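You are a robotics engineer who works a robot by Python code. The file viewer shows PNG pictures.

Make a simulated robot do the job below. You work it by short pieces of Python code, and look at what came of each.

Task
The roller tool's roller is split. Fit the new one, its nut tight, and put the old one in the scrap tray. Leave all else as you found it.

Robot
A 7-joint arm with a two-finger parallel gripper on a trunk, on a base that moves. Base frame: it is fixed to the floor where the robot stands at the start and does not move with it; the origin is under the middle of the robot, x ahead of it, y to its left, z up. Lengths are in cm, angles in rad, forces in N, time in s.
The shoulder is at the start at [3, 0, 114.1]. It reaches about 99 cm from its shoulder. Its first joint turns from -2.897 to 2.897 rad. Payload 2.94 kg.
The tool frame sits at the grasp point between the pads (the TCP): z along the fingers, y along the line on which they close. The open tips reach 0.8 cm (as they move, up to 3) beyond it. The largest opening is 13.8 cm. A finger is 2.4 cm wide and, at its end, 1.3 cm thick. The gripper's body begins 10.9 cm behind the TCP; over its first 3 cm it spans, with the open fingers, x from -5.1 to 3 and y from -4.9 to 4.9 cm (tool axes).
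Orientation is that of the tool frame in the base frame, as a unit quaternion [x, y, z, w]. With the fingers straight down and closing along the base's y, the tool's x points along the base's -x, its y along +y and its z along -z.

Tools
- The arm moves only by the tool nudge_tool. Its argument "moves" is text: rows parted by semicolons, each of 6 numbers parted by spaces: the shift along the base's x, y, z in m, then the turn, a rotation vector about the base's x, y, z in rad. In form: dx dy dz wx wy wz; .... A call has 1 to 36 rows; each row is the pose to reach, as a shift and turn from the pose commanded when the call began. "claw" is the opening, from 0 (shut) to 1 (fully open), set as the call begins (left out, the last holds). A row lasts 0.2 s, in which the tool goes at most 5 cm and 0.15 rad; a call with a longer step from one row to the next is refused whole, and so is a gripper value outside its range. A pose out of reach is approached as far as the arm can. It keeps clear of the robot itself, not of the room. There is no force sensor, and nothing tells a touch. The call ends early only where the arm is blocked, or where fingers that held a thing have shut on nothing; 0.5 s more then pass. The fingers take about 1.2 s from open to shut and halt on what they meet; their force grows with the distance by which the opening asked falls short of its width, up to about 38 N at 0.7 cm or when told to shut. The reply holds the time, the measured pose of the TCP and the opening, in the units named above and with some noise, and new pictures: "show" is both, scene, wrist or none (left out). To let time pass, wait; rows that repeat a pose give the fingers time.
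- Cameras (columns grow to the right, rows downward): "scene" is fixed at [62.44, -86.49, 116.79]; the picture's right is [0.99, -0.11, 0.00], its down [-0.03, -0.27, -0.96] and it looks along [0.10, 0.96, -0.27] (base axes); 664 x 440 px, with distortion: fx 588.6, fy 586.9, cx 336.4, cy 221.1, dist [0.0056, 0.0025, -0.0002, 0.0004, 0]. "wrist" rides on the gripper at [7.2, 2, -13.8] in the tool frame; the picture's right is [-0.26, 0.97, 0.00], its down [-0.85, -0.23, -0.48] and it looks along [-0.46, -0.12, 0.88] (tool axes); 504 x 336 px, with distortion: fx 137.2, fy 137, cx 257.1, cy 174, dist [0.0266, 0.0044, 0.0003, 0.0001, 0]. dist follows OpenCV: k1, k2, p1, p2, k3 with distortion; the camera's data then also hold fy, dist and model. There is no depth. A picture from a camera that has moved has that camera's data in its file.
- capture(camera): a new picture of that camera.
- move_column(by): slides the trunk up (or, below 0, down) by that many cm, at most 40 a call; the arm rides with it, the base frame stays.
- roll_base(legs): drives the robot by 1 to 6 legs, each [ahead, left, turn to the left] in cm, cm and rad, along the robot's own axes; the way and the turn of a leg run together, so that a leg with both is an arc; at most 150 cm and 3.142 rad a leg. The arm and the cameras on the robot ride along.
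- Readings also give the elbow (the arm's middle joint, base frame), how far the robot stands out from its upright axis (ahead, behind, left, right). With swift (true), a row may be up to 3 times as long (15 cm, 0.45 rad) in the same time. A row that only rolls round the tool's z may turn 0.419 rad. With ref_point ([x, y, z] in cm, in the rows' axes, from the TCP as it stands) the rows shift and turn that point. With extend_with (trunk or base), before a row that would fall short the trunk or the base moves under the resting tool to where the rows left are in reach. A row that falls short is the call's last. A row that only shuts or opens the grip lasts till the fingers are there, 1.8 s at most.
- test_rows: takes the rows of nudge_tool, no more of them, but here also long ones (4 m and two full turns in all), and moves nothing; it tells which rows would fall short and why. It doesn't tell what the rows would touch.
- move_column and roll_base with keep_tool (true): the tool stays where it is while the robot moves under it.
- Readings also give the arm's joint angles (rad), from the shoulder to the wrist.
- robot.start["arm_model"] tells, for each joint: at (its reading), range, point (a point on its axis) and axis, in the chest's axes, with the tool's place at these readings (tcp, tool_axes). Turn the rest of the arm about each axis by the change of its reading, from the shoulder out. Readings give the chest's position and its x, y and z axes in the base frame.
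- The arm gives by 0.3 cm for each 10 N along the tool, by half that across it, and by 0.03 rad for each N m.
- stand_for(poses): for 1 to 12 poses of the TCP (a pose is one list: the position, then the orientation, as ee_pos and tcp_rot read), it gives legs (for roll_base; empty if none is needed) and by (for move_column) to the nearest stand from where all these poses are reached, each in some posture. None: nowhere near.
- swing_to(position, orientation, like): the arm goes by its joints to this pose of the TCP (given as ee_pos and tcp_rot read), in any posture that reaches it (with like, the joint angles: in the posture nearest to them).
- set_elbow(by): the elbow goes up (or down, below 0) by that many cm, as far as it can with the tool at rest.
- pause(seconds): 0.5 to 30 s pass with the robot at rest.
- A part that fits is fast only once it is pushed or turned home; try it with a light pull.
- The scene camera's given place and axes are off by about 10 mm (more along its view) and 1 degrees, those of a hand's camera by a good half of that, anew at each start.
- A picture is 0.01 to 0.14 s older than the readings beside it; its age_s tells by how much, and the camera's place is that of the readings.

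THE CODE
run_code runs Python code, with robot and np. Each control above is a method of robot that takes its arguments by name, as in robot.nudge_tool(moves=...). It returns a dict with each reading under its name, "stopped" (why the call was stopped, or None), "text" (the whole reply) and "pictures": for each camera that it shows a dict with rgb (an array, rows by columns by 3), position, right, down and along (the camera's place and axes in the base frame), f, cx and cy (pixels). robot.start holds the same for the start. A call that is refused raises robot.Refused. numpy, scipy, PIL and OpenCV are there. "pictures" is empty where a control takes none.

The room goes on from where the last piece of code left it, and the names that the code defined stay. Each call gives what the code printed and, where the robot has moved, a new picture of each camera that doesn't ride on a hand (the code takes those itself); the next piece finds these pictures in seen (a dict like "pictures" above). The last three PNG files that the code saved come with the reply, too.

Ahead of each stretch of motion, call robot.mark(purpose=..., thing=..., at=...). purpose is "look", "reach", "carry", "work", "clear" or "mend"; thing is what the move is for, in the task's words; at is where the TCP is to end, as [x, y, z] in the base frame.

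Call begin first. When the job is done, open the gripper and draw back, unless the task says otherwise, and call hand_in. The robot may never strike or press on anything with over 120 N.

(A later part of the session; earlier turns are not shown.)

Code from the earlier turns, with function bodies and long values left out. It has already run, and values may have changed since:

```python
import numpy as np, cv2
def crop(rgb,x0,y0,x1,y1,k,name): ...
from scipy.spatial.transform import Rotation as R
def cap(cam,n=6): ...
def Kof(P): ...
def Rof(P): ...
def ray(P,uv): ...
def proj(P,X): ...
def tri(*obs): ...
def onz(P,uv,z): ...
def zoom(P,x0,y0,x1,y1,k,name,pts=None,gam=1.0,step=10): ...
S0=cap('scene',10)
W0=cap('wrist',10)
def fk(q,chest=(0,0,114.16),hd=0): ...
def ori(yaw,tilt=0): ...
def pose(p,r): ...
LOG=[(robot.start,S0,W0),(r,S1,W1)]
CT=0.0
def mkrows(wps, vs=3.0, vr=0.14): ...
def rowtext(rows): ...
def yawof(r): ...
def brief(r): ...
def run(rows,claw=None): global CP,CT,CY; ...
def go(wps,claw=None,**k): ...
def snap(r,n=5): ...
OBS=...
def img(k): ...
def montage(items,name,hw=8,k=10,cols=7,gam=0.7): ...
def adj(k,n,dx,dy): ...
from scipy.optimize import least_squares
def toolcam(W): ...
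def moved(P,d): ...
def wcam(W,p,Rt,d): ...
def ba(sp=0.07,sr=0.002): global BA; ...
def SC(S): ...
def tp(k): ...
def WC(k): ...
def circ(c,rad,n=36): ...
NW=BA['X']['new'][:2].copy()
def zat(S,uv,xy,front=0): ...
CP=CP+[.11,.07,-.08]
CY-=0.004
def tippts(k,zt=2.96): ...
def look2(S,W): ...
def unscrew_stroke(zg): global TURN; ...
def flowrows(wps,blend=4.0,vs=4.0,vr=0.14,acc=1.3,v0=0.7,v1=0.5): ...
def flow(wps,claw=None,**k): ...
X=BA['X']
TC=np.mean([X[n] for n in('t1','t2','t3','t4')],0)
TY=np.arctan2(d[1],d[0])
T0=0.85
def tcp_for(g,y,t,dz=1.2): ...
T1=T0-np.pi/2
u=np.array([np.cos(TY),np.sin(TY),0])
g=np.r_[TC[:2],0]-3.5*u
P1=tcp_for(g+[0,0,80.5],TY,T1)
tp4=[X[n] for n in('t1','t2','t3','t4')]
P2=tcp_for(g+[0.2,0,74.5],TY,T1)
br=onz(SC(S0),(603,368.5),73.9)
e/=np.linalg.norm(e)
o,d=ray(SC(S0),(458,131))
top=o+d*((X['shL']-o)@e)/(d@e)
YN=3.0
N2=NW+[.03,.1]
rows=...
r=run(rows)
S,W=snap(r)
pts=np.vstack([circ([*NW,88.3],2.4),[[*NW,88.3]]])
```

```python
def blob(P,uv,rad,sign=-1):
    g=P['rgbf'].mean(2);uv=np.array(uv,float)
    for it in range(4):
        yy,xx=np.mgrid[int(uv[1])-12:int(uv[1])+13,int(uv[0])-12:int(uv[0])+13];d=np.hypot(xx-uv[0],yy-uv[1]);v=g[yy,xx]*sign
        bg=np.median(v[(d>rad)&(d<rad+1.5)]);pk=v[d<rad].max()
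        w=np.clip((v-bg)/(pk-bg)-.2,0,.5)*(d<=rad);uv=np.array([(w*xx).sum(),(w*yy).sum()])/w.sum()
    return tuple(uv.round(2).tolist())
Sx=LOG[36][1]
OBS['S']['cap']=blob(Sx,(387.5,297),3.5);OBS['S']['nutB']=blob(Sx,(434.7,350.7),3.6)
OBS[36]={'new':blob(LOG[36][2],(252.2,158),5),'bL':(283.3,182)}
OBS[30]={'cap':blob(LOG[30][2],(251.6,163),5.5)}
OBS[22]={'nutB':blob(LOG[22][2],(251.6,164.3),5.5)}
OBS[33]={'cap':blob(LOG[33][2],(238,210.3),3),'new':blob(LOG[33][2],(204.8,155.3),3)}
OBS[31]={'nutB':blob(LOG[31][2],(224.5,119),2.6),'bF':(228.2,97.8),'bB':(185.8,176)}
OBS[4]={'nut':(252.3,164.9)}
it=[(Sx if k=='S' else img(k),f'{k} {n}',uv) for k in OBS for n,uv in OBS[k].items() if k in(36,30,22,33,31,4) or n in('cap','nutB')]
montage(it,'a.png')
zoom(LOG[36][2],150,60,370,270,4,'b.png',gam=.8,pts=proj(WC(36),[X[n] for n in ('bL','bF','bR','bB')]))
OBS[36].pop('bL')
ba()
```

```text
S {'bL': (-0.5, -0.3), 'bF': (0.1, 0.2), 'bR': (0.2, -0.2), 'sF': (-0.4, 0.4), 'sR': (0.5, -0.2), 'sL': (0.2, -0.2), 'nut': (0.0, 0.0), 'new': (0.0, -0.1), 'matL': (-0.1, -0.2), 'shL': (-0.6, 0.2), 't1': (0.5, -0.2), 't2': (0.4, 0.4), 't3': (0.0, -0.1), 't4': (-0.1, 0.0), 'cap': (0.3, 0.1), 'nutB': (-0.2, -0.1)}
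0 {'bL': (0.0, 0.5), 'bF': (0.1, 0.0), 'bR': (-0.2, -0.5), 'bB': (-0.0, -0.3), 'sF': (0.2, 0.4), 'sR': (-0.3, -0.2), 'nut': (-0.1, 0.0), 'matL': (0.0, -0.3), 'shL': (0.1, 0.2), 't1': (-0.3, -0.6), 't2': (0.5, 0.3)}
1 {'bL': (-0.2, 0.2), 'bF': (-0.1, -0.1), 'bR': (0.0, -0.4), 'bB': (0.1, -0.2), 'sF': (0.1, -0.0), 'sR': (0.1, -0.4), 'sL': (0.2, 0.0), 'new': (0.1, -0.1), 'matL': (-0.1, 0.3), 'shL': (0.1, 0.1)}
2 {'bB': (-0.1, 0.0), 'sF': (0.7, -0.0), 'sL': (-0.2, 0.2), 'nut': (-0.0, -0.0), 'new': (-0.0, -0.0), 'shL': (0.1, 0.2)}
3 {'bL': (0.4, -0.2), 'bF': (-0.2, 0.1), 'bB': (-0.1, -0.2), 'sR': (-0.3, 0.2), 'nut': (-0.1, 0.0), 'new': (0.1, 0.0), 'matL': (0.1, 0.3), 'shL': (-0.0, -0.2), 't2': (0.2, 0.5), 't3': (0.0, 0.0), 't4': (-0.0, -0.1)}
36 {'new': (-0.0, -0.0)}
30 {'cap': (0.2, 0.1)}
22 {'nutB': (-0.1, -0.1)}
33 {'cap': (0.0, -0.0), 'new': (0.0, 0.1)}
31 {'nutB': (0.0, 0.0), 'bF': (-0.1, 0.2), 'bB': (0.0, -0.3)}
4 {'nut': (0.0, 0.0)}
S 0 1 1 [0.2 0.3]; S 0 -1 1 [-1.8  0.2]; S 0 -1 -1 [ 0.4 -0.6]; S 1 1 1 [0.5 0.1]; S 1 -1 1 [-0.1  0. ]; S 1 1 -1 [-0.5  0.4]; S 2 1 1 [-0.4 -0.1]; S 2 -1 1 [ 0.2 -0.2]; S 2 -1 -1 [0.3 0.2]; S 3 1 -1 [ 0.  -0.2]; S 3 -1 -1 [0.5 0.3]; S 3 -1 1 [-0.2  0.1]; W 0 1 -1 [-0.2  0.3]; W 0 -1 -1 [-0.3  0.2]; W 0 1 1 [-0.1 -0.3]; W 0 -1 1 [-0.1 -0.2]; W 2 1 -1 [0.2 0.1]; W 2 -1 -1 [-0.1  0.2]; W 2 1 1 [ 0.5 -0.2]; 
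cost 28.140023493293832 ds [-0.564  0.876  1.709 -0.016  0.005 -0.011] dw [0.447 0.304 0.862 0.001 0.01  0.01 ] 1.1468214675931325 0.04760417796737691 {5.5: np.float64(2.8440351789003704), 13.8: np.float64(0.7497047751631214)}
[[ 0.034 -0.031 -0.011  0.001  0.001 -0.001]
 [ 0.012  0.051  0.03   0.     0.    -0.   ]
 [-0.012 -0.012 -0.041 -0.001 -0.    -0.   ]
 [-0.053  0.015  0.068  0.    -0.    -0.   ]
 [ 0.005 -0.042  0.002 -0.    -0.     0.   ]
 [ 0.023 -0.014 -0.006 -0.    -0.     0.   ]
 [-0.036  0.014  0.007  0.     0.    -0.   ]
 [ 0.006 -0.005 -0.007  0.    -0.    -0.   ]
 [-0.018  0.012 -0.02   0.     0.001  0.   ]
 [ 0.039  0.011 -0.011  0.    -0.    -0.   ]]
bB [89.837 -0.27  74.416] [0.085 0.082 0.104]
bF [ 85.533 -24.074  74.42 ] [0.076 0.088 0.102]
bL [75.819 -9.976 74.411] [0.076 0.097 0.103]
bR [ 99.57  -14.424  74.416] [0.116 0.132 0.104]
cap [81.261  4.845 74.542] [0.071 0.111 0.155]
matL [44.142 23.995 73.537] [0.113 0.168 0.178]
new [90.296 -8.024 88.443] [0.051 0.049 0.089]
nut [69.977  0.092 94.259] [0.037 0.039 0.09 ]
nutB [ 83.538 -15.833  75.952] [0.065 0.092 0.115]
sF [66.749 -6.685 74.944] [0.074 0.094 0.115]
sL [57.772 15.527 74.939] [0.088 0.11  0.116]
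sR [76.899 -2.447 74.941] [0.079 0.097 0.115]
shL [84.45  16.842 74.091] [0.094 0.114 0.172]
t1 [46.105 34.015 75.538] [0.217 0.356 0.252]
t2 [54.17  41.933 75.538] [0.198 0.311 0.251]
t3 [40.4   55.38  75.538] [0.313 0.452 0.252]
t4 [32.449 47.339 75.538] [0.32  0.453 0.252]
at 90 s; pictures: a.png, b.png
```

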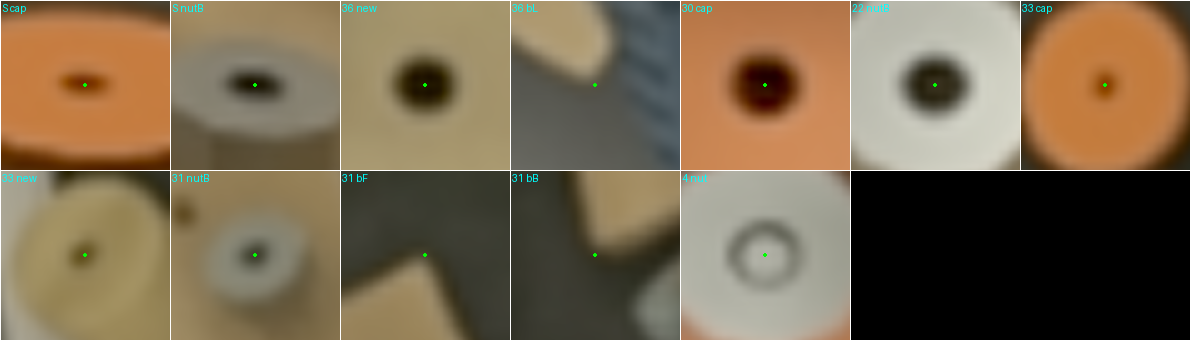

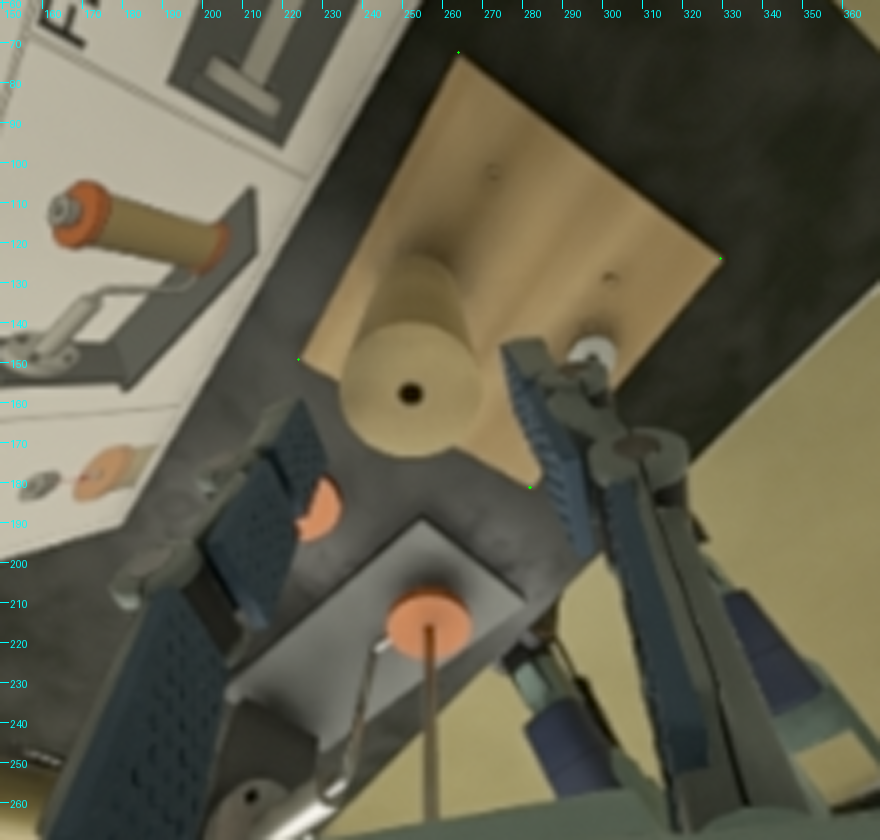

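```python
X=BA['X'];AX=X['nut'][:2].copy();NW=X['new'][:2].copy();WT=wcam(W0,np.zeros(3),R.identity(),BA['dw'])
N2=np.array([90.29,-7.91])
r=flow([([*N2,87.7],YN,0)],vs=2,acc=.7)
S,W=snap(r,4);p,Rt=tp(len(LOG)-1)
uv=blob(W,proj(WT,[0,0,-.7])[0],6);print(p,uv,onz(WT,uv,p[2]-88.44))
zoom(W,215,115,295,200,9,'c.png',step=5)
off=onz(WT,uv,p[2]-88.44)
if np.linalg.norm(off[:2])<0.2:
    r=go([(CP,CY,CT)],claw=0)
    S,W=snap(r,4);p,Rt=tp(len(LOG)-1)
    uv=blob(W,uv,6);print(p,uv,onz(WT,uv,p[2]-88.44))
zoom(S,420,190,520,350,5,'a.png',gam=.7)
zoom(W,215,115,295,200,9,'b.png',step=5)
```

```text
t 91.3 pos [90.26, -8.16, 87.68] err [-0.03 -0.25 -0.02] rot err [-0.    -0.    -0.001] gap 6.17 q [0.693, 1.091, 0.747, 1.222, -0.742, 1.098, -2.492] stopped None
log 37
[90.264 -8.085 87.621] (251.32, 174.65) [ 0.025  0.023 -0.819]
t 92.3 pos [90.27, -8.17, 87.68] err [-0.02 -0.26 -0.02] rot err [-0.    -0.    -0.001] gap 4.67 q [0.695, 1.091, 0.747, 1.223, -0.742, 1.098, -2.492] stopped None
log 38
[90.277 -8.092 87.619] (251.17, 174.8) [ 0.013  0.004 -0.821]
at 92 s; pictures: scene, c.png, a.png, b.png
```

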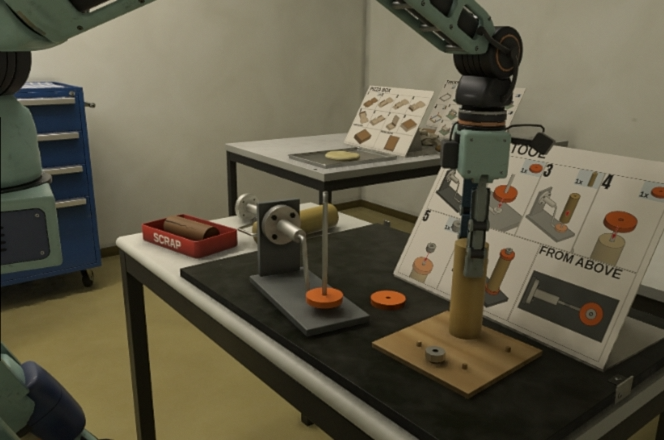

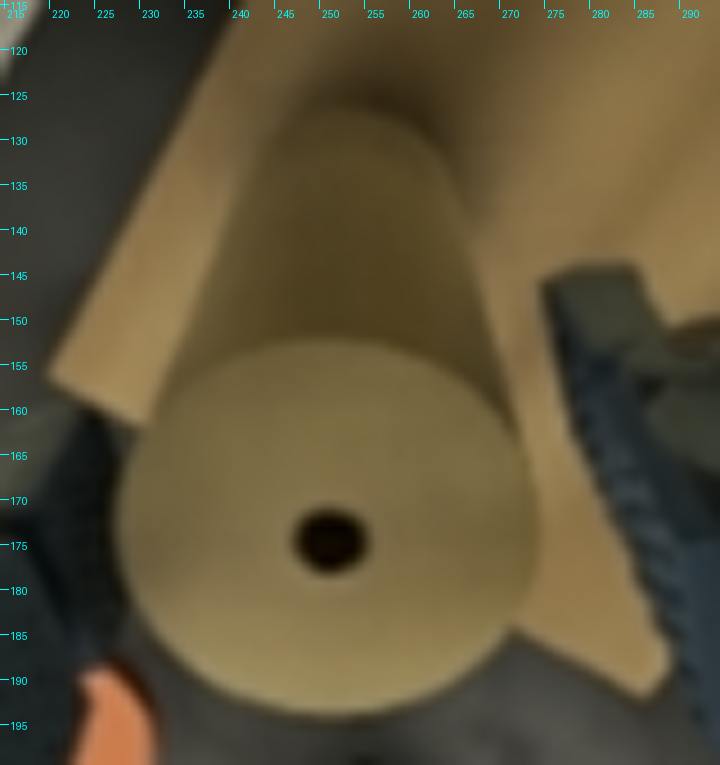

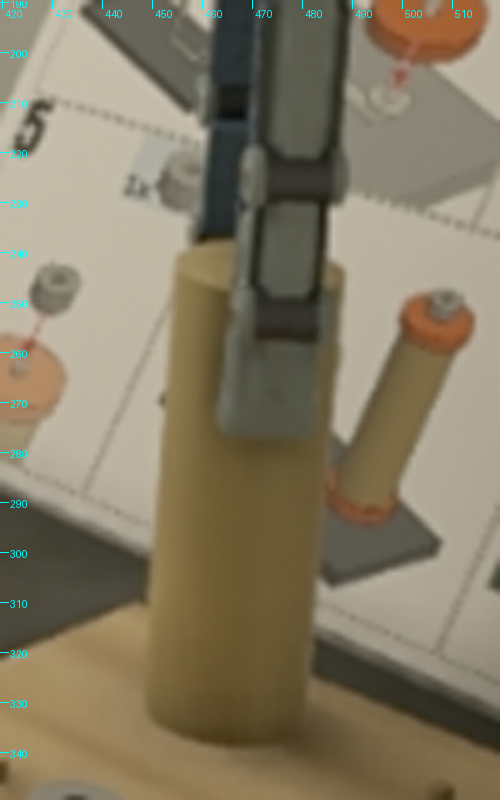

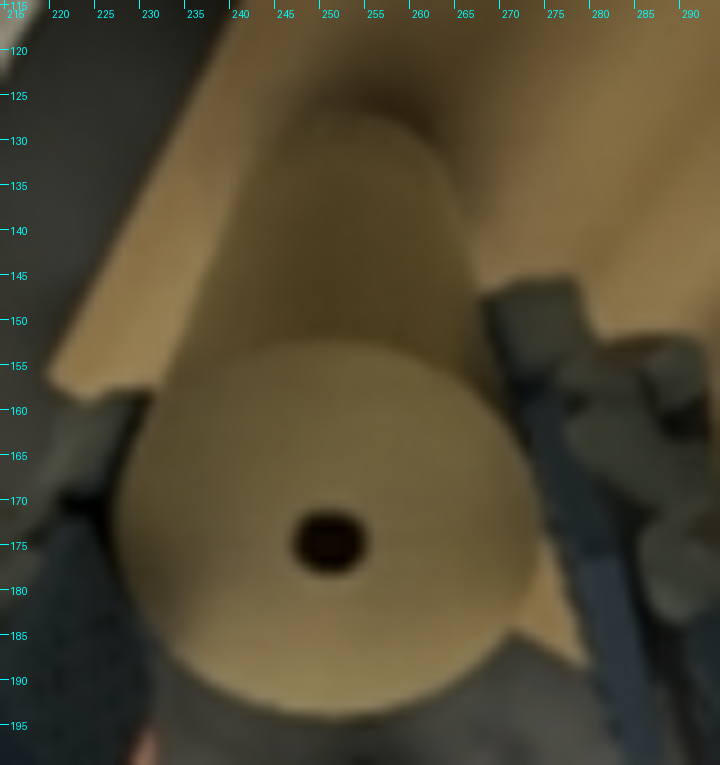

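```python
A4=np.array([70.0,.2])
rows=flowrows([([*N2,98],YN,0,5),([80,-3.8,110.5],YN,0,5),([*A4,111],YN,0,2),([*A4,108.3],YN,0)],acc=0.8,v1=.3,v0=.5)
print(len(rows),robot.test_rows(moves=rowtext(rows+[(np.r_[A4,90.5],YN,0)]))['text'])
robot.mark(purpose='carry',thing='new roller',at=[70,.1,108.3])
r=run(rows)
S,W=snap(r,8);p,Rt=tp(len(LOG)-1);print(p,p+Rt.apply([0,0,13.2]),zat(S,(324.8,191),AX))
zoom(S,295,150,355,215,14,'a.png',gam=.7,step=5)
zoom(W,220,100,290,200,10,'b.png',step=5,pts=np.vstack([proj(WT,circ([0,0,13.2],2.38)),proj(WC(-1),circ([*AX,77.55],2.92))]))
```

```text
14 every row is in reach
t 95.6 pos [69.81, 0.29, 108.36] err [-0.19  0.09  0.06] rot err [-0.    -0.    -0.001] gap 4.67 q [0.925, 0.384, 1.068, 1.824, -0.367, 1.15, -2.33] stopped None
log 39
[ 69.894   0.382 108.246] [69.9    0.398 95.046] [69.973  0.092 94.414]
at 96 s; pictures: scene, a.png, b.png
```

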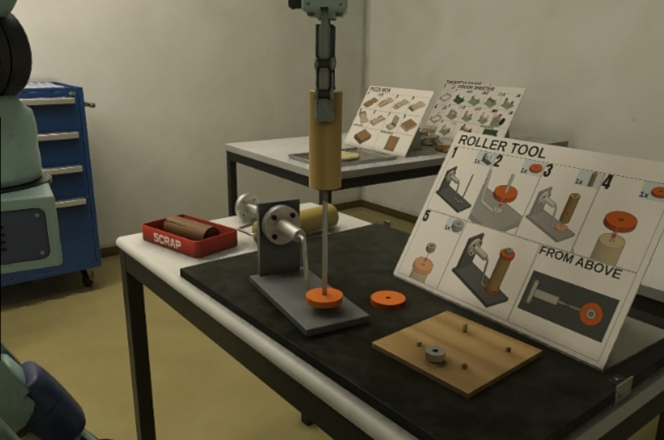

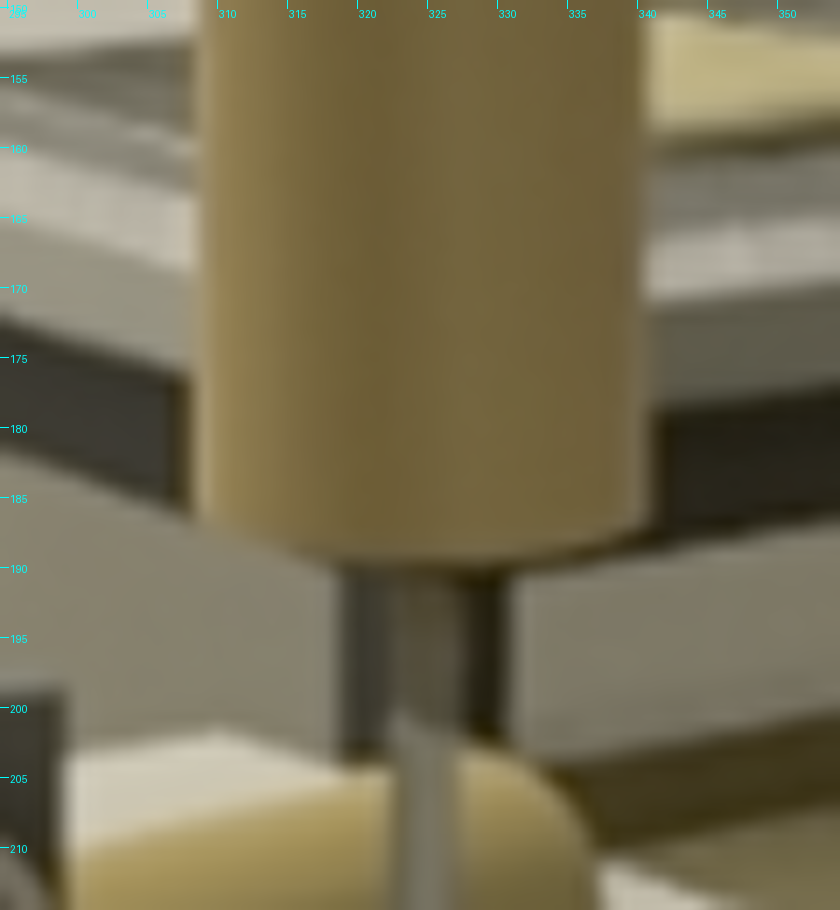

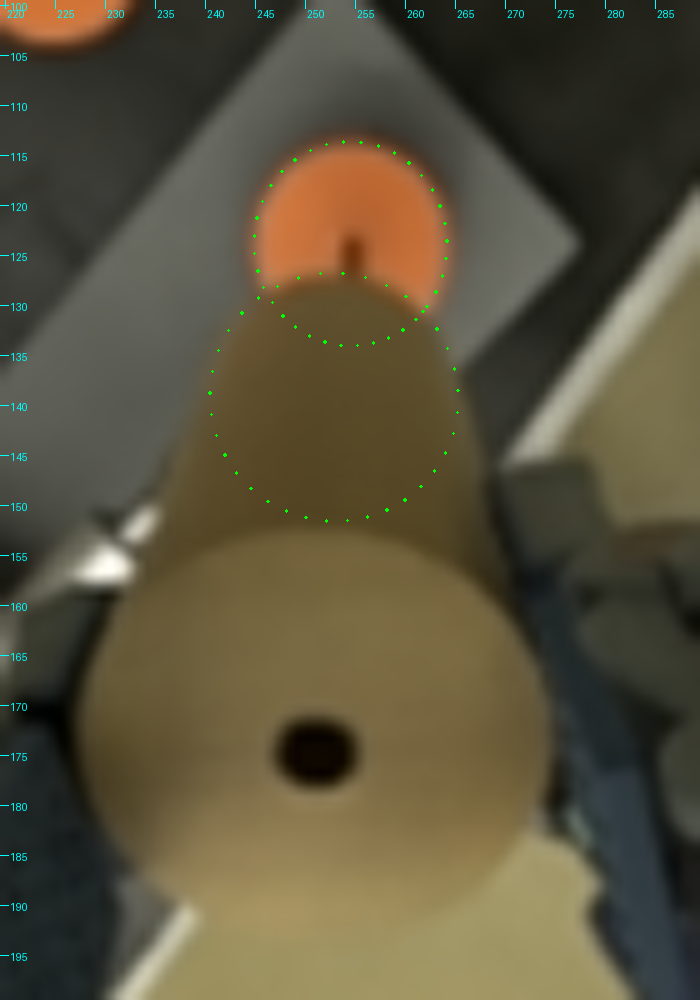

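```python
from scipy.ndimage import map_coordinates
def fitcirc(P,C,c,rad,angs=None,w=0.5,sel=None,fixr=False):
    # edge fit of a level circle; C = calibrated camera
    c=np.array(c,float);g=P['rgbf']@[.299,.587,.114]
    a=np.arange(72)*np.pi/36 if angs is None else angs;U=np.c_[np.cos(a),np.sin(a),0*a]
    if sel is not None: U=U[sel(proj(C,c+rad*U))]
    for it in range(3):
        s=np.linspace(-w,w,41);E=[];Wt=[]
        for u in U:
            uv=proj(C,c+(rad+s)[:,None]*u);v=np.array([map_coordinates(P['rgbf'][...,i],[uv[:,1],uv[:,0]],order=1) for i in range(3)]).T
            d=np.linalg.norm(np.diff(v,axis=0),axis=1);k=np.clip(d-.5*d.max(),0,None);E.append((k*(s[1:]+s[:-1])/2).sum()/k.sum());Wt.append(min(1,d.sum()/40))
        E=np.array(E);Wt=np.array(Wt)
        o=least_squares(lambda x:np.r_[Wt*(U[:,:2]@x[:2]+x[2]-E),100*x[2]*fixr],np.zeros(3),loss='soft_l1',f_scale=.04)
        c[:2]+=o.x[:2];rad+=o.x[2]
    return c,rad,np.std(o.fun)
def vedge(P,x0,rows):
    out=[]
    for y in rows:
        xs=np.arange(int(x0)-2,int(x0)+4);v=P['rgbf'][y,xs]@[.299,.587,.114];d=np.diff(v);d=d*np.sign(d[np.abs(d).argmax()]);k=np.clip(d-.15*d.max(),0,None);out.append((k*(xs[:-1]+.5)).sum()/k.sum())
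    return np.median(out)
axpx=(vedge(Sx,322.3,range(193,200))+vedge(Sx,327.3,range(193,200)))/2
print('axle px',axpx,vedge(Sx,322.3,range(193,200)),vedge(Sx,327.3,range(193,200)),proj(SC(S0),[*AX,93.6]))
print('old roller on axle',(vedge(S0,308.8,range(228,233))+vedge(S0,340,range(217,222)))/2,proj(SC(S0),[*AX,89]))
def roller_off(k):
    k=k%len(LOG);_,S,W=LOG[k];p,Rt=tp(k)
    l,r_=vedge(S,308.4,range(179,185)),vedge(S,340.7,range(180,186));b=zat(S,((l+r_)/2,182),AX)
    print('scene edges',l,r_,'lateral',b[:2]-AX)
    c1=fitcirc(W,WC(k),[*AX,77.55],2.92,w=.9,sel=lambda uv:(uv[:,1]<127.5)&(uv[:,1]>116));print('low cap',c1)
    c2=fitcirc(W,WT,[0,0,13.2],2.38,w=.5,sel=lambda uv:uv[:,1]<136);print('bottom in tool',c2)
    c3=fitcirc(W,WC(k),X['cap'],2.92,w=.9);print('mat cap',c3[0]-X['cap'],c3[1:])
    uv=blob(W,proj(WC(k),X['nutB'])[0],2.5);print('nut',onz(WC(k),uv,X['nutB'][2])-X['nutB'])
    uv=blob(W,proj(WC(k),X['cap'])[0],2.8);print('cap hole',onz(WC(k),uv,X['cap'][2])-X['cap'])
    B=p+Rt.apply(c2[0]);print('bottom',B,'minus AX',B[:2]-AX,'minus low cap',B[:2]-c1[0][:2])
roller_off(-1)
```

```text
axle px 324.57583250485266 322.20620149046 326.9454635192454 [[324.81 196.27]]
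old roller on axle 324.3262497355486 [[324.621 225.527]]
scene edges 308.2418768953364 340.91303096892045 lateral [-0.046  0.004]
low cap (array([69.942,  0.077, 77.55 ]), np.float64(2.9039449233144334), np.float64(0.02503137130611733))
bottom in tool (array([ 0.124,  0.055, 13.2  ]), np.float64(2.2498318942541027), np.float64(0.04100002902308903))
mat cap [-0.121  0.092  0.   ] (np.float64(2.9625854247610985), np.float64(0.023505461746001686))
nut [-0.059 -0.011  0.   ]
cap hole [-0.125  0.082  0.   ]
bottom [70.015  0.326 95.046] minus AX [0.038 0.234] minus low cap [0.073 0.249]
at 96 s; pictures: none, as the robot has not moved
```

```python
robot.mark(purpose='work',thing='new roller',at=[70,.1,90.7])
r=go([(CP+[0,-.25,-.3],CY,0)])
S,W=snap(r,8);roller_off(-1)
```

```text
t 96.1 pos [70.09, -0.14, 108.06] err [ 0.09 -0.09  0.06] rot err [-0.    -0.    -0.001] gap 4.67 q [0.934, 0.386, 1.066, 1.831, -0.368, 1.143, -2.339] stopped None
log 40
scene edges 308.69486832291375 341.75896200215556 lateral [ 0.05  -0.005]
low cap (array([70.015,  0.058, 77.55 ]), np.float64(2.9454437420456245), np.float64(0.01985266095868814))
bottom in tool (array([ 0.129,  0.057, 13.2  ]), np.float64(2.2469933640043456), np.float64(0.10377083955990882))
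mat cap [0.003 0.05  0.   ] (np.float64(2.9540081154052706), np.float64(0.026087335250997577))
nut [ 0.066 -0.067  0.   ]
cap hole [0.021 0.053 0.   ]
bottom [70.189 -0.117 94.815] minus AX [ 0.212 -0.209] minus low cap [ 0.174 -0.175]
at 96 s; pictures: scene
```

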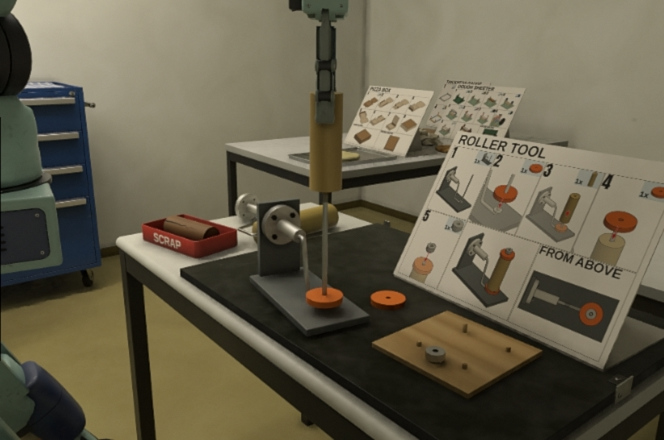

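```python
S,W=snap(r,6);roller_off(-1);print(toolcam(W)[0],toolcam(LOG[40][2])[0])
r=go([(CP+[-.05,.11,-.15],CY,0)])
S,W=snap(r,8);roller_off(-1)
```

```text
log 41
scene edges 308.6894158479738 341.75906682401273 lateral [ 0.05  -0.005]
low cap (array([70.019,  0.056, 77.55 ]), np.float64(2.9427368577551967), np.float64(0.01883049977240235))
bottom in tool (array([ 0.121,  0.049, 13.2  ]), np.float64(2.2597119126391783), np.float64(0.10266893840425852))
mat cap [0.004 0.049 0.   ] (np.float64(2.9534180552424485), np.float64(0.025555071435007664))
nut [ 0.068 -0.067  0.   ]
cap hole [0.021 0.053 0.   ]
bottom [70.182 -0.108 94.815] minus AX [ 0.205 -0.201] minus low cap [ 0.163 -0.164]
[ 70.022   0.036 107.971] [ 70.022   0.036 107.971]
t 96.6 pos [69.95, 0.07, 107.92] err [0.   0.01 0.07] rot err [-0.    -0.    -0.001] gap 4.67 q [0.93, 0.386, 1.065, 1.834, -0.37, 1.138, -2.334] stopped None
log 42
scene edges 308.23061190706255 340.9183198115552 lateral [-0.046  0.004]
low cap (array([70.008,  0.02 , 77.55 ]), np.float64(2.937658214438462), np.float64(0.01869546087137619))
bottom in tool (array([ 0.125,  0.061, 13.2  ]), np.float64(2.247704204661477), np.float64(0.10730252392818893))
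mat cap [-0.011  0.024  0.   ] (np.float64(2.950930881803082), np.float64(0.024652070778729166))
nut [ 0.045 -0.088  0.   ]
cap hole [0.005 0.063 0.   ]
bottom [70.097 -0.053 94.647] minus AX [ 0.12  -0.145] minus low cap [ 0.089 -0.073]
at 97 s; pictures: scene
```

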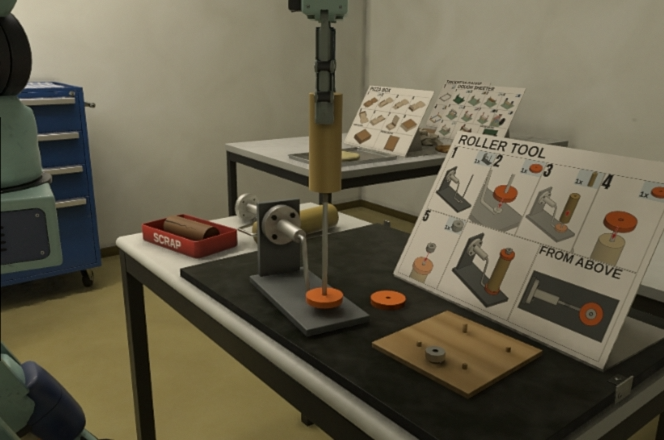

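```python
r=go([(CP+[.01,.02,-.85],CY,0,0.22)])
S,W=snap(r,5);print(tp(len(LOG)-1)[0],blob(W,(251.2,174.8),6))
zoom(S,295,150,355,215,12,'a.png',gam=.7,step=5)
```

```text
t 97.7 pos [69.87, -0.03, 107.19] err [-0.09 -0.11  0.19] rot err [-0.    -0.    -0.003] gap 4.67 q [0.922, 0.394, 1.056, 1.85, -0.38, 1.117, -2.325] stopped None
log 43
[ 69.922   0.064 107.104] (251.17, 174.77)
at 98 s; pictures: scene, a.png
```

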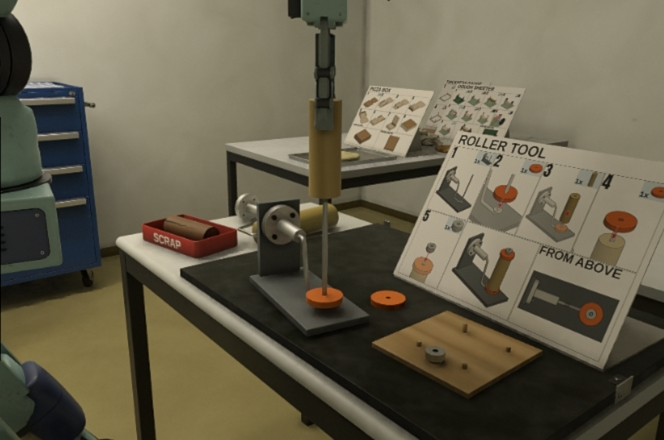

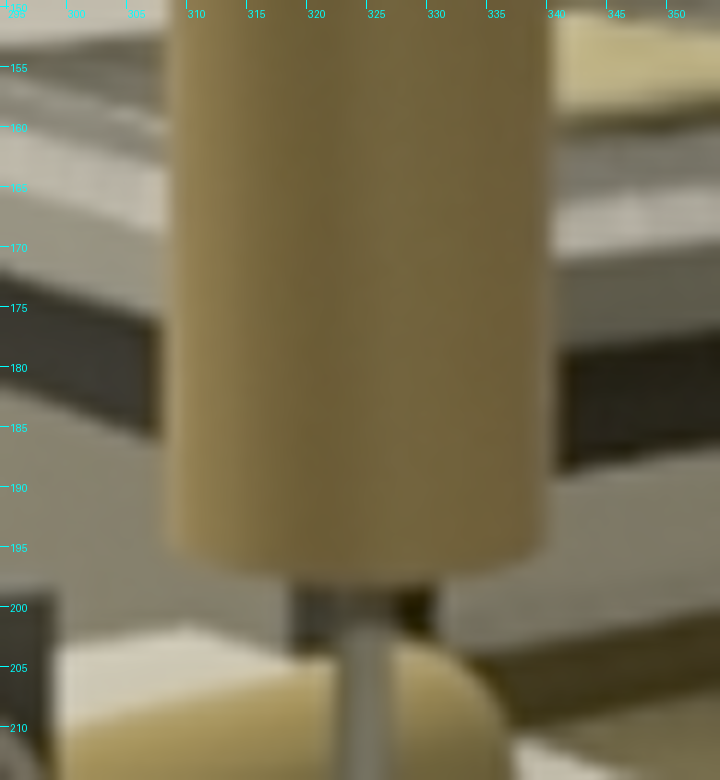

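```python
A5=np.array([70.0,.12])
r=flow([([*A5,101],YN,0)],vs=1.3,acc=.4,v0=.4,v1=.8)
if r['ee_pos'][2]-CP[2]<0.35 and not r['stopped']:
    r=flow([([*A5,90.5],YN,0)],vs=1.6,acc=.35,v0=.8,v1=.15)
S,W=snap(r,6);print(tp(len(LOG)-1)[0])
zoom(S,290,170,360,320,6,'a.png',gam=.7)
zoom(LOG[30][1],290,170,360,320,6,'b.png',gam=.7)
zoom(W,215,115,295,200,9,'c.png',step=5)
```

```text
t 99.5 pos [69.88, -0.03, 100.99] err [-0.12 -0.15 -0.01] rot err [-0.002  0.    -0.001] gap 4.64 q [0.846, 0.485, 0.974, 1.927, -0.48, 0.984, -2.246] stopped None
t 101.7 pos [69.92, 0.0, 90.92] err [-0.08 -0.12  0.42] rot err [-0.002  0.    -0.003] gap 4.64 q [0.702, 0.653, 0.794, 2.0, -0.672, 0.77, -2.1] stopped None
log 44
[70.012  0.084 90.868]
at 102 s; pictures: scene, a.png, b.png, c.png
```

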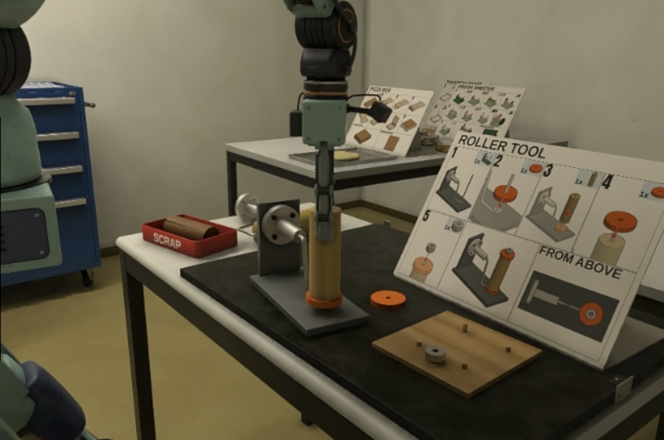

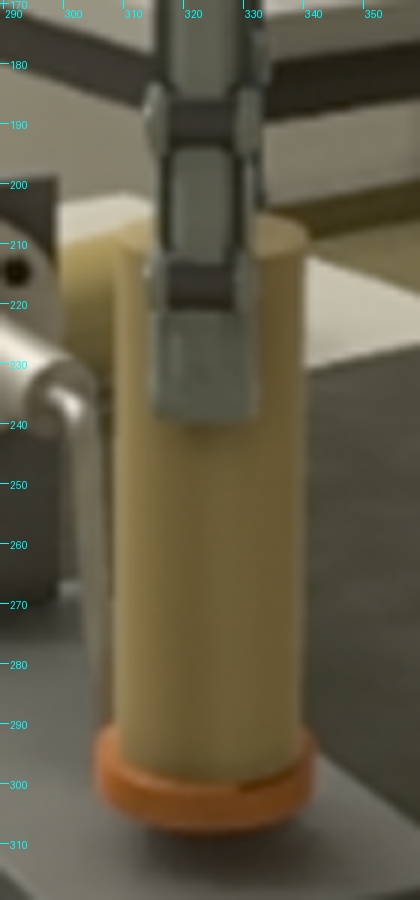

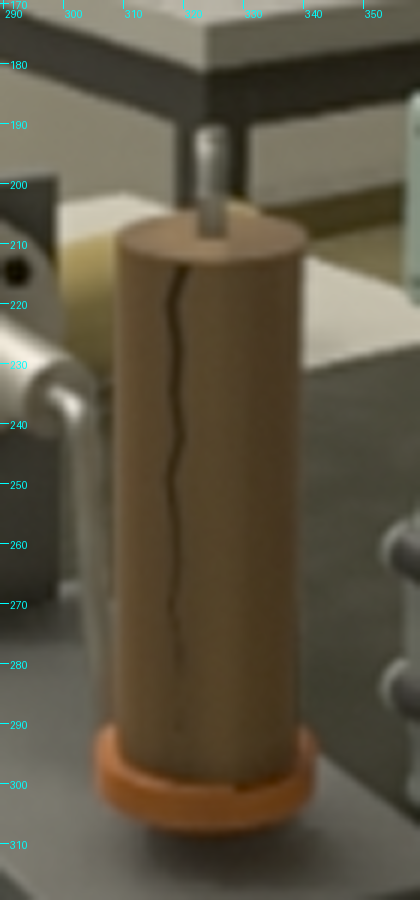

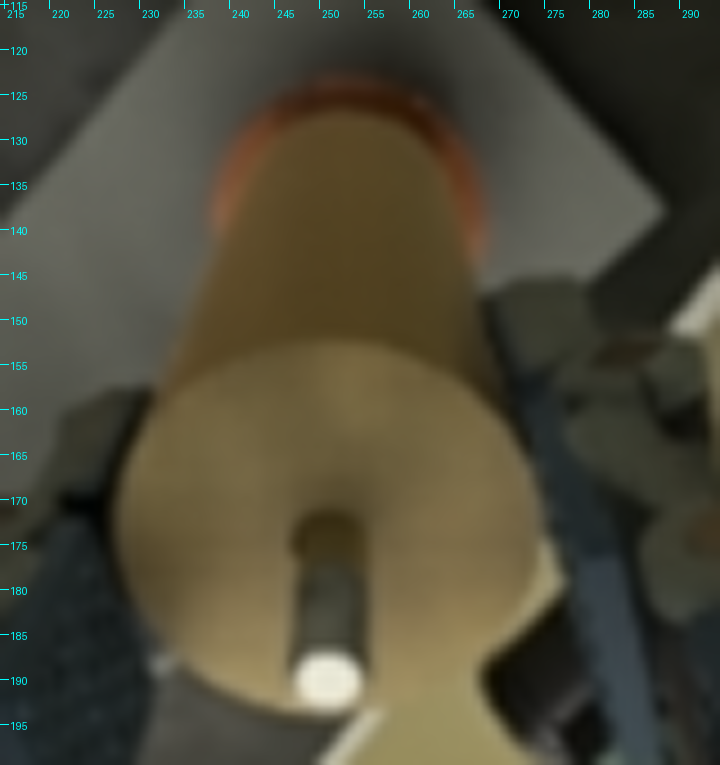

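```python
robot.mark(purpose='clear',thing='new roller',at=[70,.1,100])
r=go([([*A5,90.8],YN,0)],claw=0.56)
robot.mark(purpose='reach',thing='upper cap of the roller tool',at=[81.26,4.85,76.7])
C2=np.array([81.22,4.97])
r=flow([([*A5,101.5],YN,0,3),([*C2,100],2.35,0,5),([*C2,88],1.97,0),([*C2,76.7],1.97,0)],v1=.3,acc=1.0)
S,W=snap(r,5);p,Rt=tp(len(LOG)-1);uv=blob(W,(251.6,163),5.5);print(p,uv,onz(WT,uv,p[2]-74.62), OBS[30])
zoom(S,290,170,435,340,6,'a.png',gam=.7)
zoom(W,190,100,320,220,6,'b.png',gam=.8)
```

```text
t 102.5 pos [69.92, 0.0, 90.9] err [-0.08 -0.12  0.1 ] rot err [-0.    -0.     0.004] gap 7.68 q [0.703, 0.653, 0.796, 2.0, -0.672, 0.771, -2.103] stopped None
t 106.5 pos [81.21, 5.07, 76.86] err [-0.01  0.1   0.16] rot err [-0.001 -0.002  0.007] gap 7.68 q [0.344, 1.079, 0.45, 1.48, -0.621, 0.724, -1.203] stopped None
log 45
[81.225  5.094 76.724] (251.62, 161.84) [0.19  0.039 2.104] {'cap': (251.61, 163.09)}
at 106 s; pictures: scene, a.png, b.png
```

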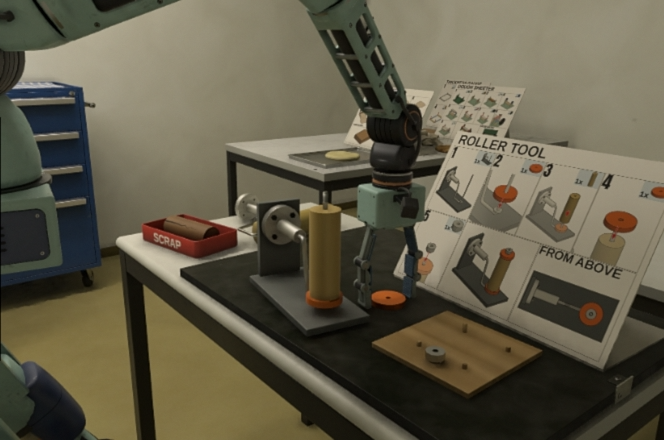

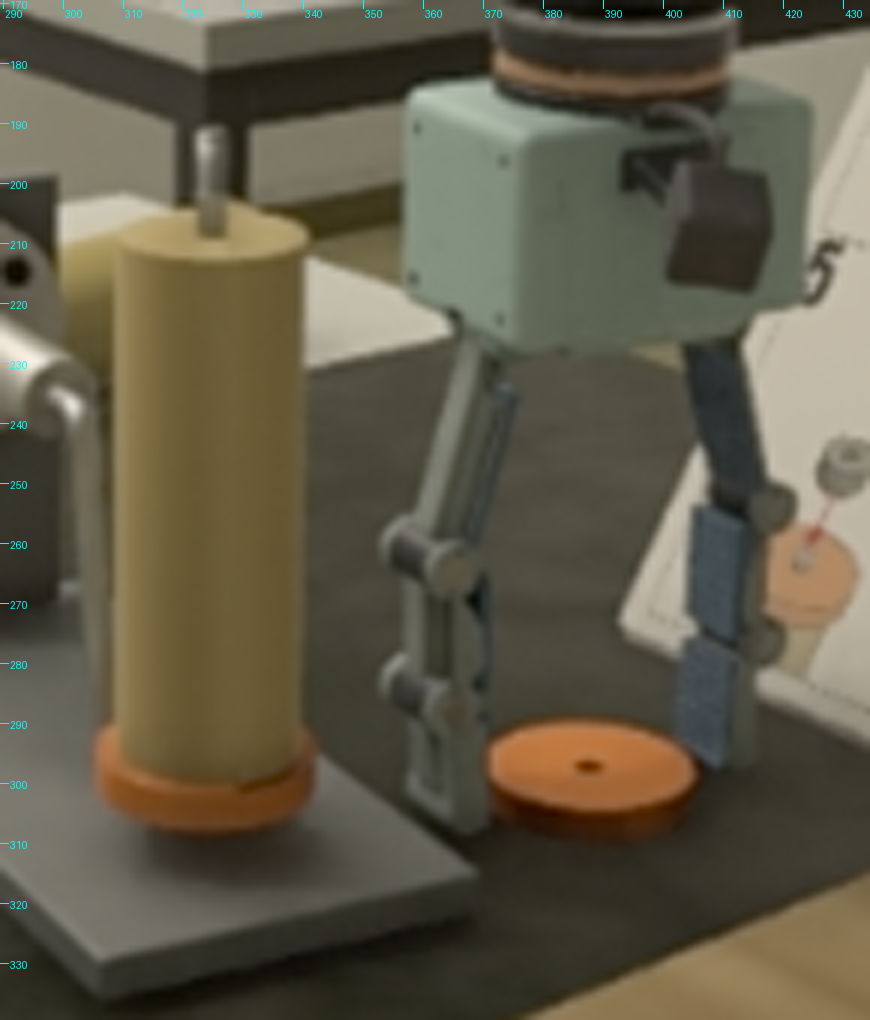

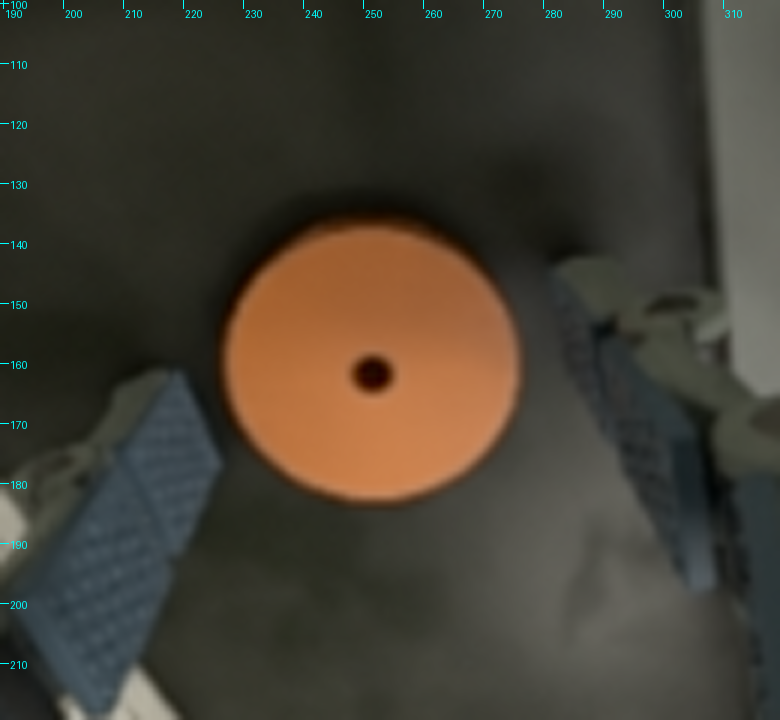

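```python
r=go([(CP+[.03,-.1,0],CY,0)],claw=0)
if r['finger_gap']>5.95: r=go([(CP,CY,0)],claw=0)
S,W=snap(r,5);p,Rt=tp(len(LOG)-1);uv=blob(W,(251.6,163),5.5);off=onz(WT,uv,p[2]-74.62);print(p,uv,off)
A6=np.array([70.0,.16])-ori(3.0).apply([off[0],off[1],0])[:2]
robot.mark(purpose='carry',thing='upper cap of the roller tool',at=[70,.1,94.7])
r=flow([([*CP[:2],87],1.97,0),([80,4.3,100.5],2.5,0,4),([*A6,101],3.0,0,2),([*A6,97.8],3.0,0)],v1=.3,v0=.5,acc=.9)
S,W=snap(r,8);p,Rt=tp(len(LOG)-1)
c=fitcirc(W,WT,[0,0,off[2]],2.92,w=.4,sel=lambda uv:uv[:,1]>150);print(p,c,'cap-AX',(p+Rt.apply(off))[:2]-AX)
print('ref',fitcirc(LOG[27][2],WT,[0,0,off[2]],2.92,w=.4,sel=lambda uv:uv[:,1]>150))
zoom(S,295,150,355,215,12,'a.png',gam=.7,step=5)
zoom(W,215,115,295,195,11,'b.png',step=5,gam=.8,pts=proj(WC(-1),np.vstack([circ([*AX,77.55],2.92),[[*AX,94.4]]])))
```

```text
t 107.4 pos [81.28, 5.05, 76.78] err [0.03 0.18 0.08] rot err [ 0.001 -0.003  0.007] gap 5.78 q [0.346, 1.079, 0.45, 1.484, -0.621, 0.721, -1.204] stopped None
log 46
[81.32   5.018 76.735] (251.58, 162.63) [0.087 0.003 2.115]
t 111.8 pos [69.96, 0.05, 97.91] err [ 0.045 -0.125  0.11 ] rot err [ 0.002 -0.    -0.001] gap 5.78 q [0.812, 0.536, 0.932, 1.96, -0.541, 0.92, -2.201] stopped None
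log 47
[70.039  0.039 97.811] (array([0.031, 0.039, 2.115]), np.float64(2.9497775369572055), np.float64(0.1335535679871534)) cap-AX [ 0.149 -0.067]
ref (array([-0.054, -0.013,  2.115]), np.float64(2.9589570421237696), np.float64(0.055483062556840296))
at 112 s; pictures: scene, a.png, b.png
```

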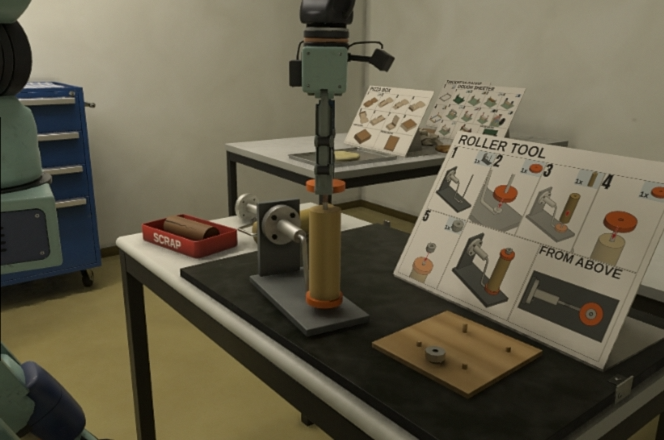

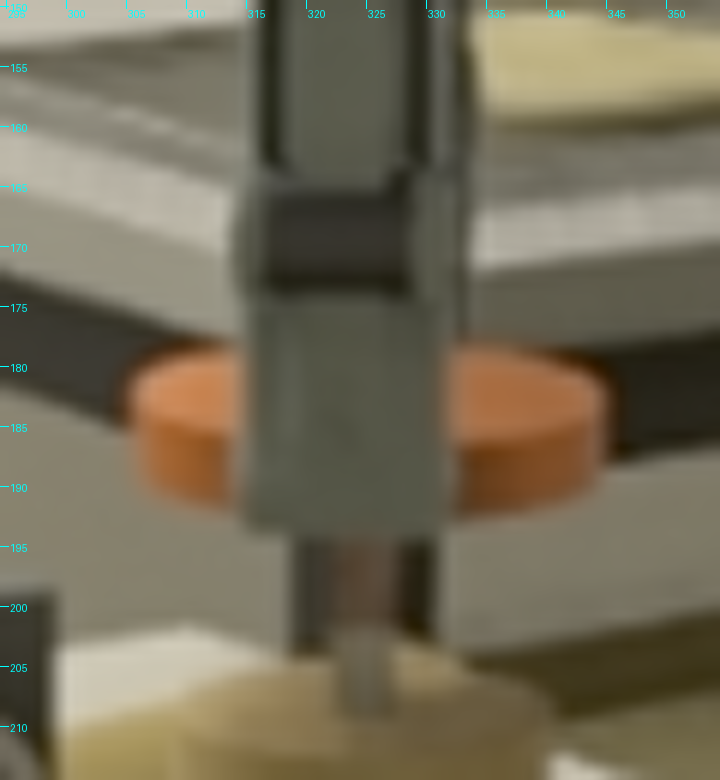

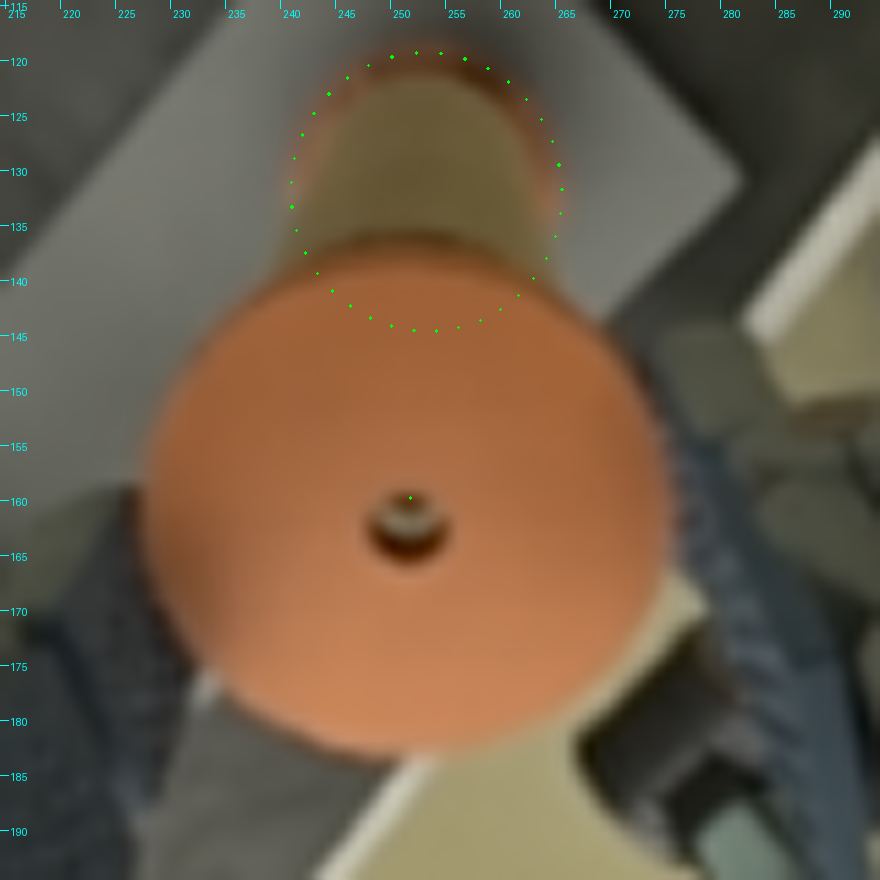

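```python
print((vedge(S,305.2,range(182,185))+vedge(S,345.2,range(182,186)))/2)
robot.mark(purpose='work',thing='upper cap of the roller tool',at=[70,.1,94.7])
r=go([(CP+[-.05,.02,-.2],CY,0,.25),(CP+[-.05,.02,-.8],CY,0,0.21)])
S,W=snap(r,4);p,Rt=tp(len(LOG)-1);print(p-CP)
zoom(S,295,150,355,215,12,'a.png',gam=.7,step=5)
zoom(W,215,115,295,195,11,'b.png',step=5,gam=.8)
```

```text
325.26241402449864
t 112.8 pos [69.76, 0.1, 97.07] err [-0.105 -0.095  0.07 ] rot err [-0.    -0.    -0.001] gap 5.78 q [0.799, 0.548, 0.918, 1.969, -0.557, 0.901, -2.189] stopped None
log 48
[ 0.007 -0.182 -0.021]
at 113 s; pictures: scene, a.png, b.png
```

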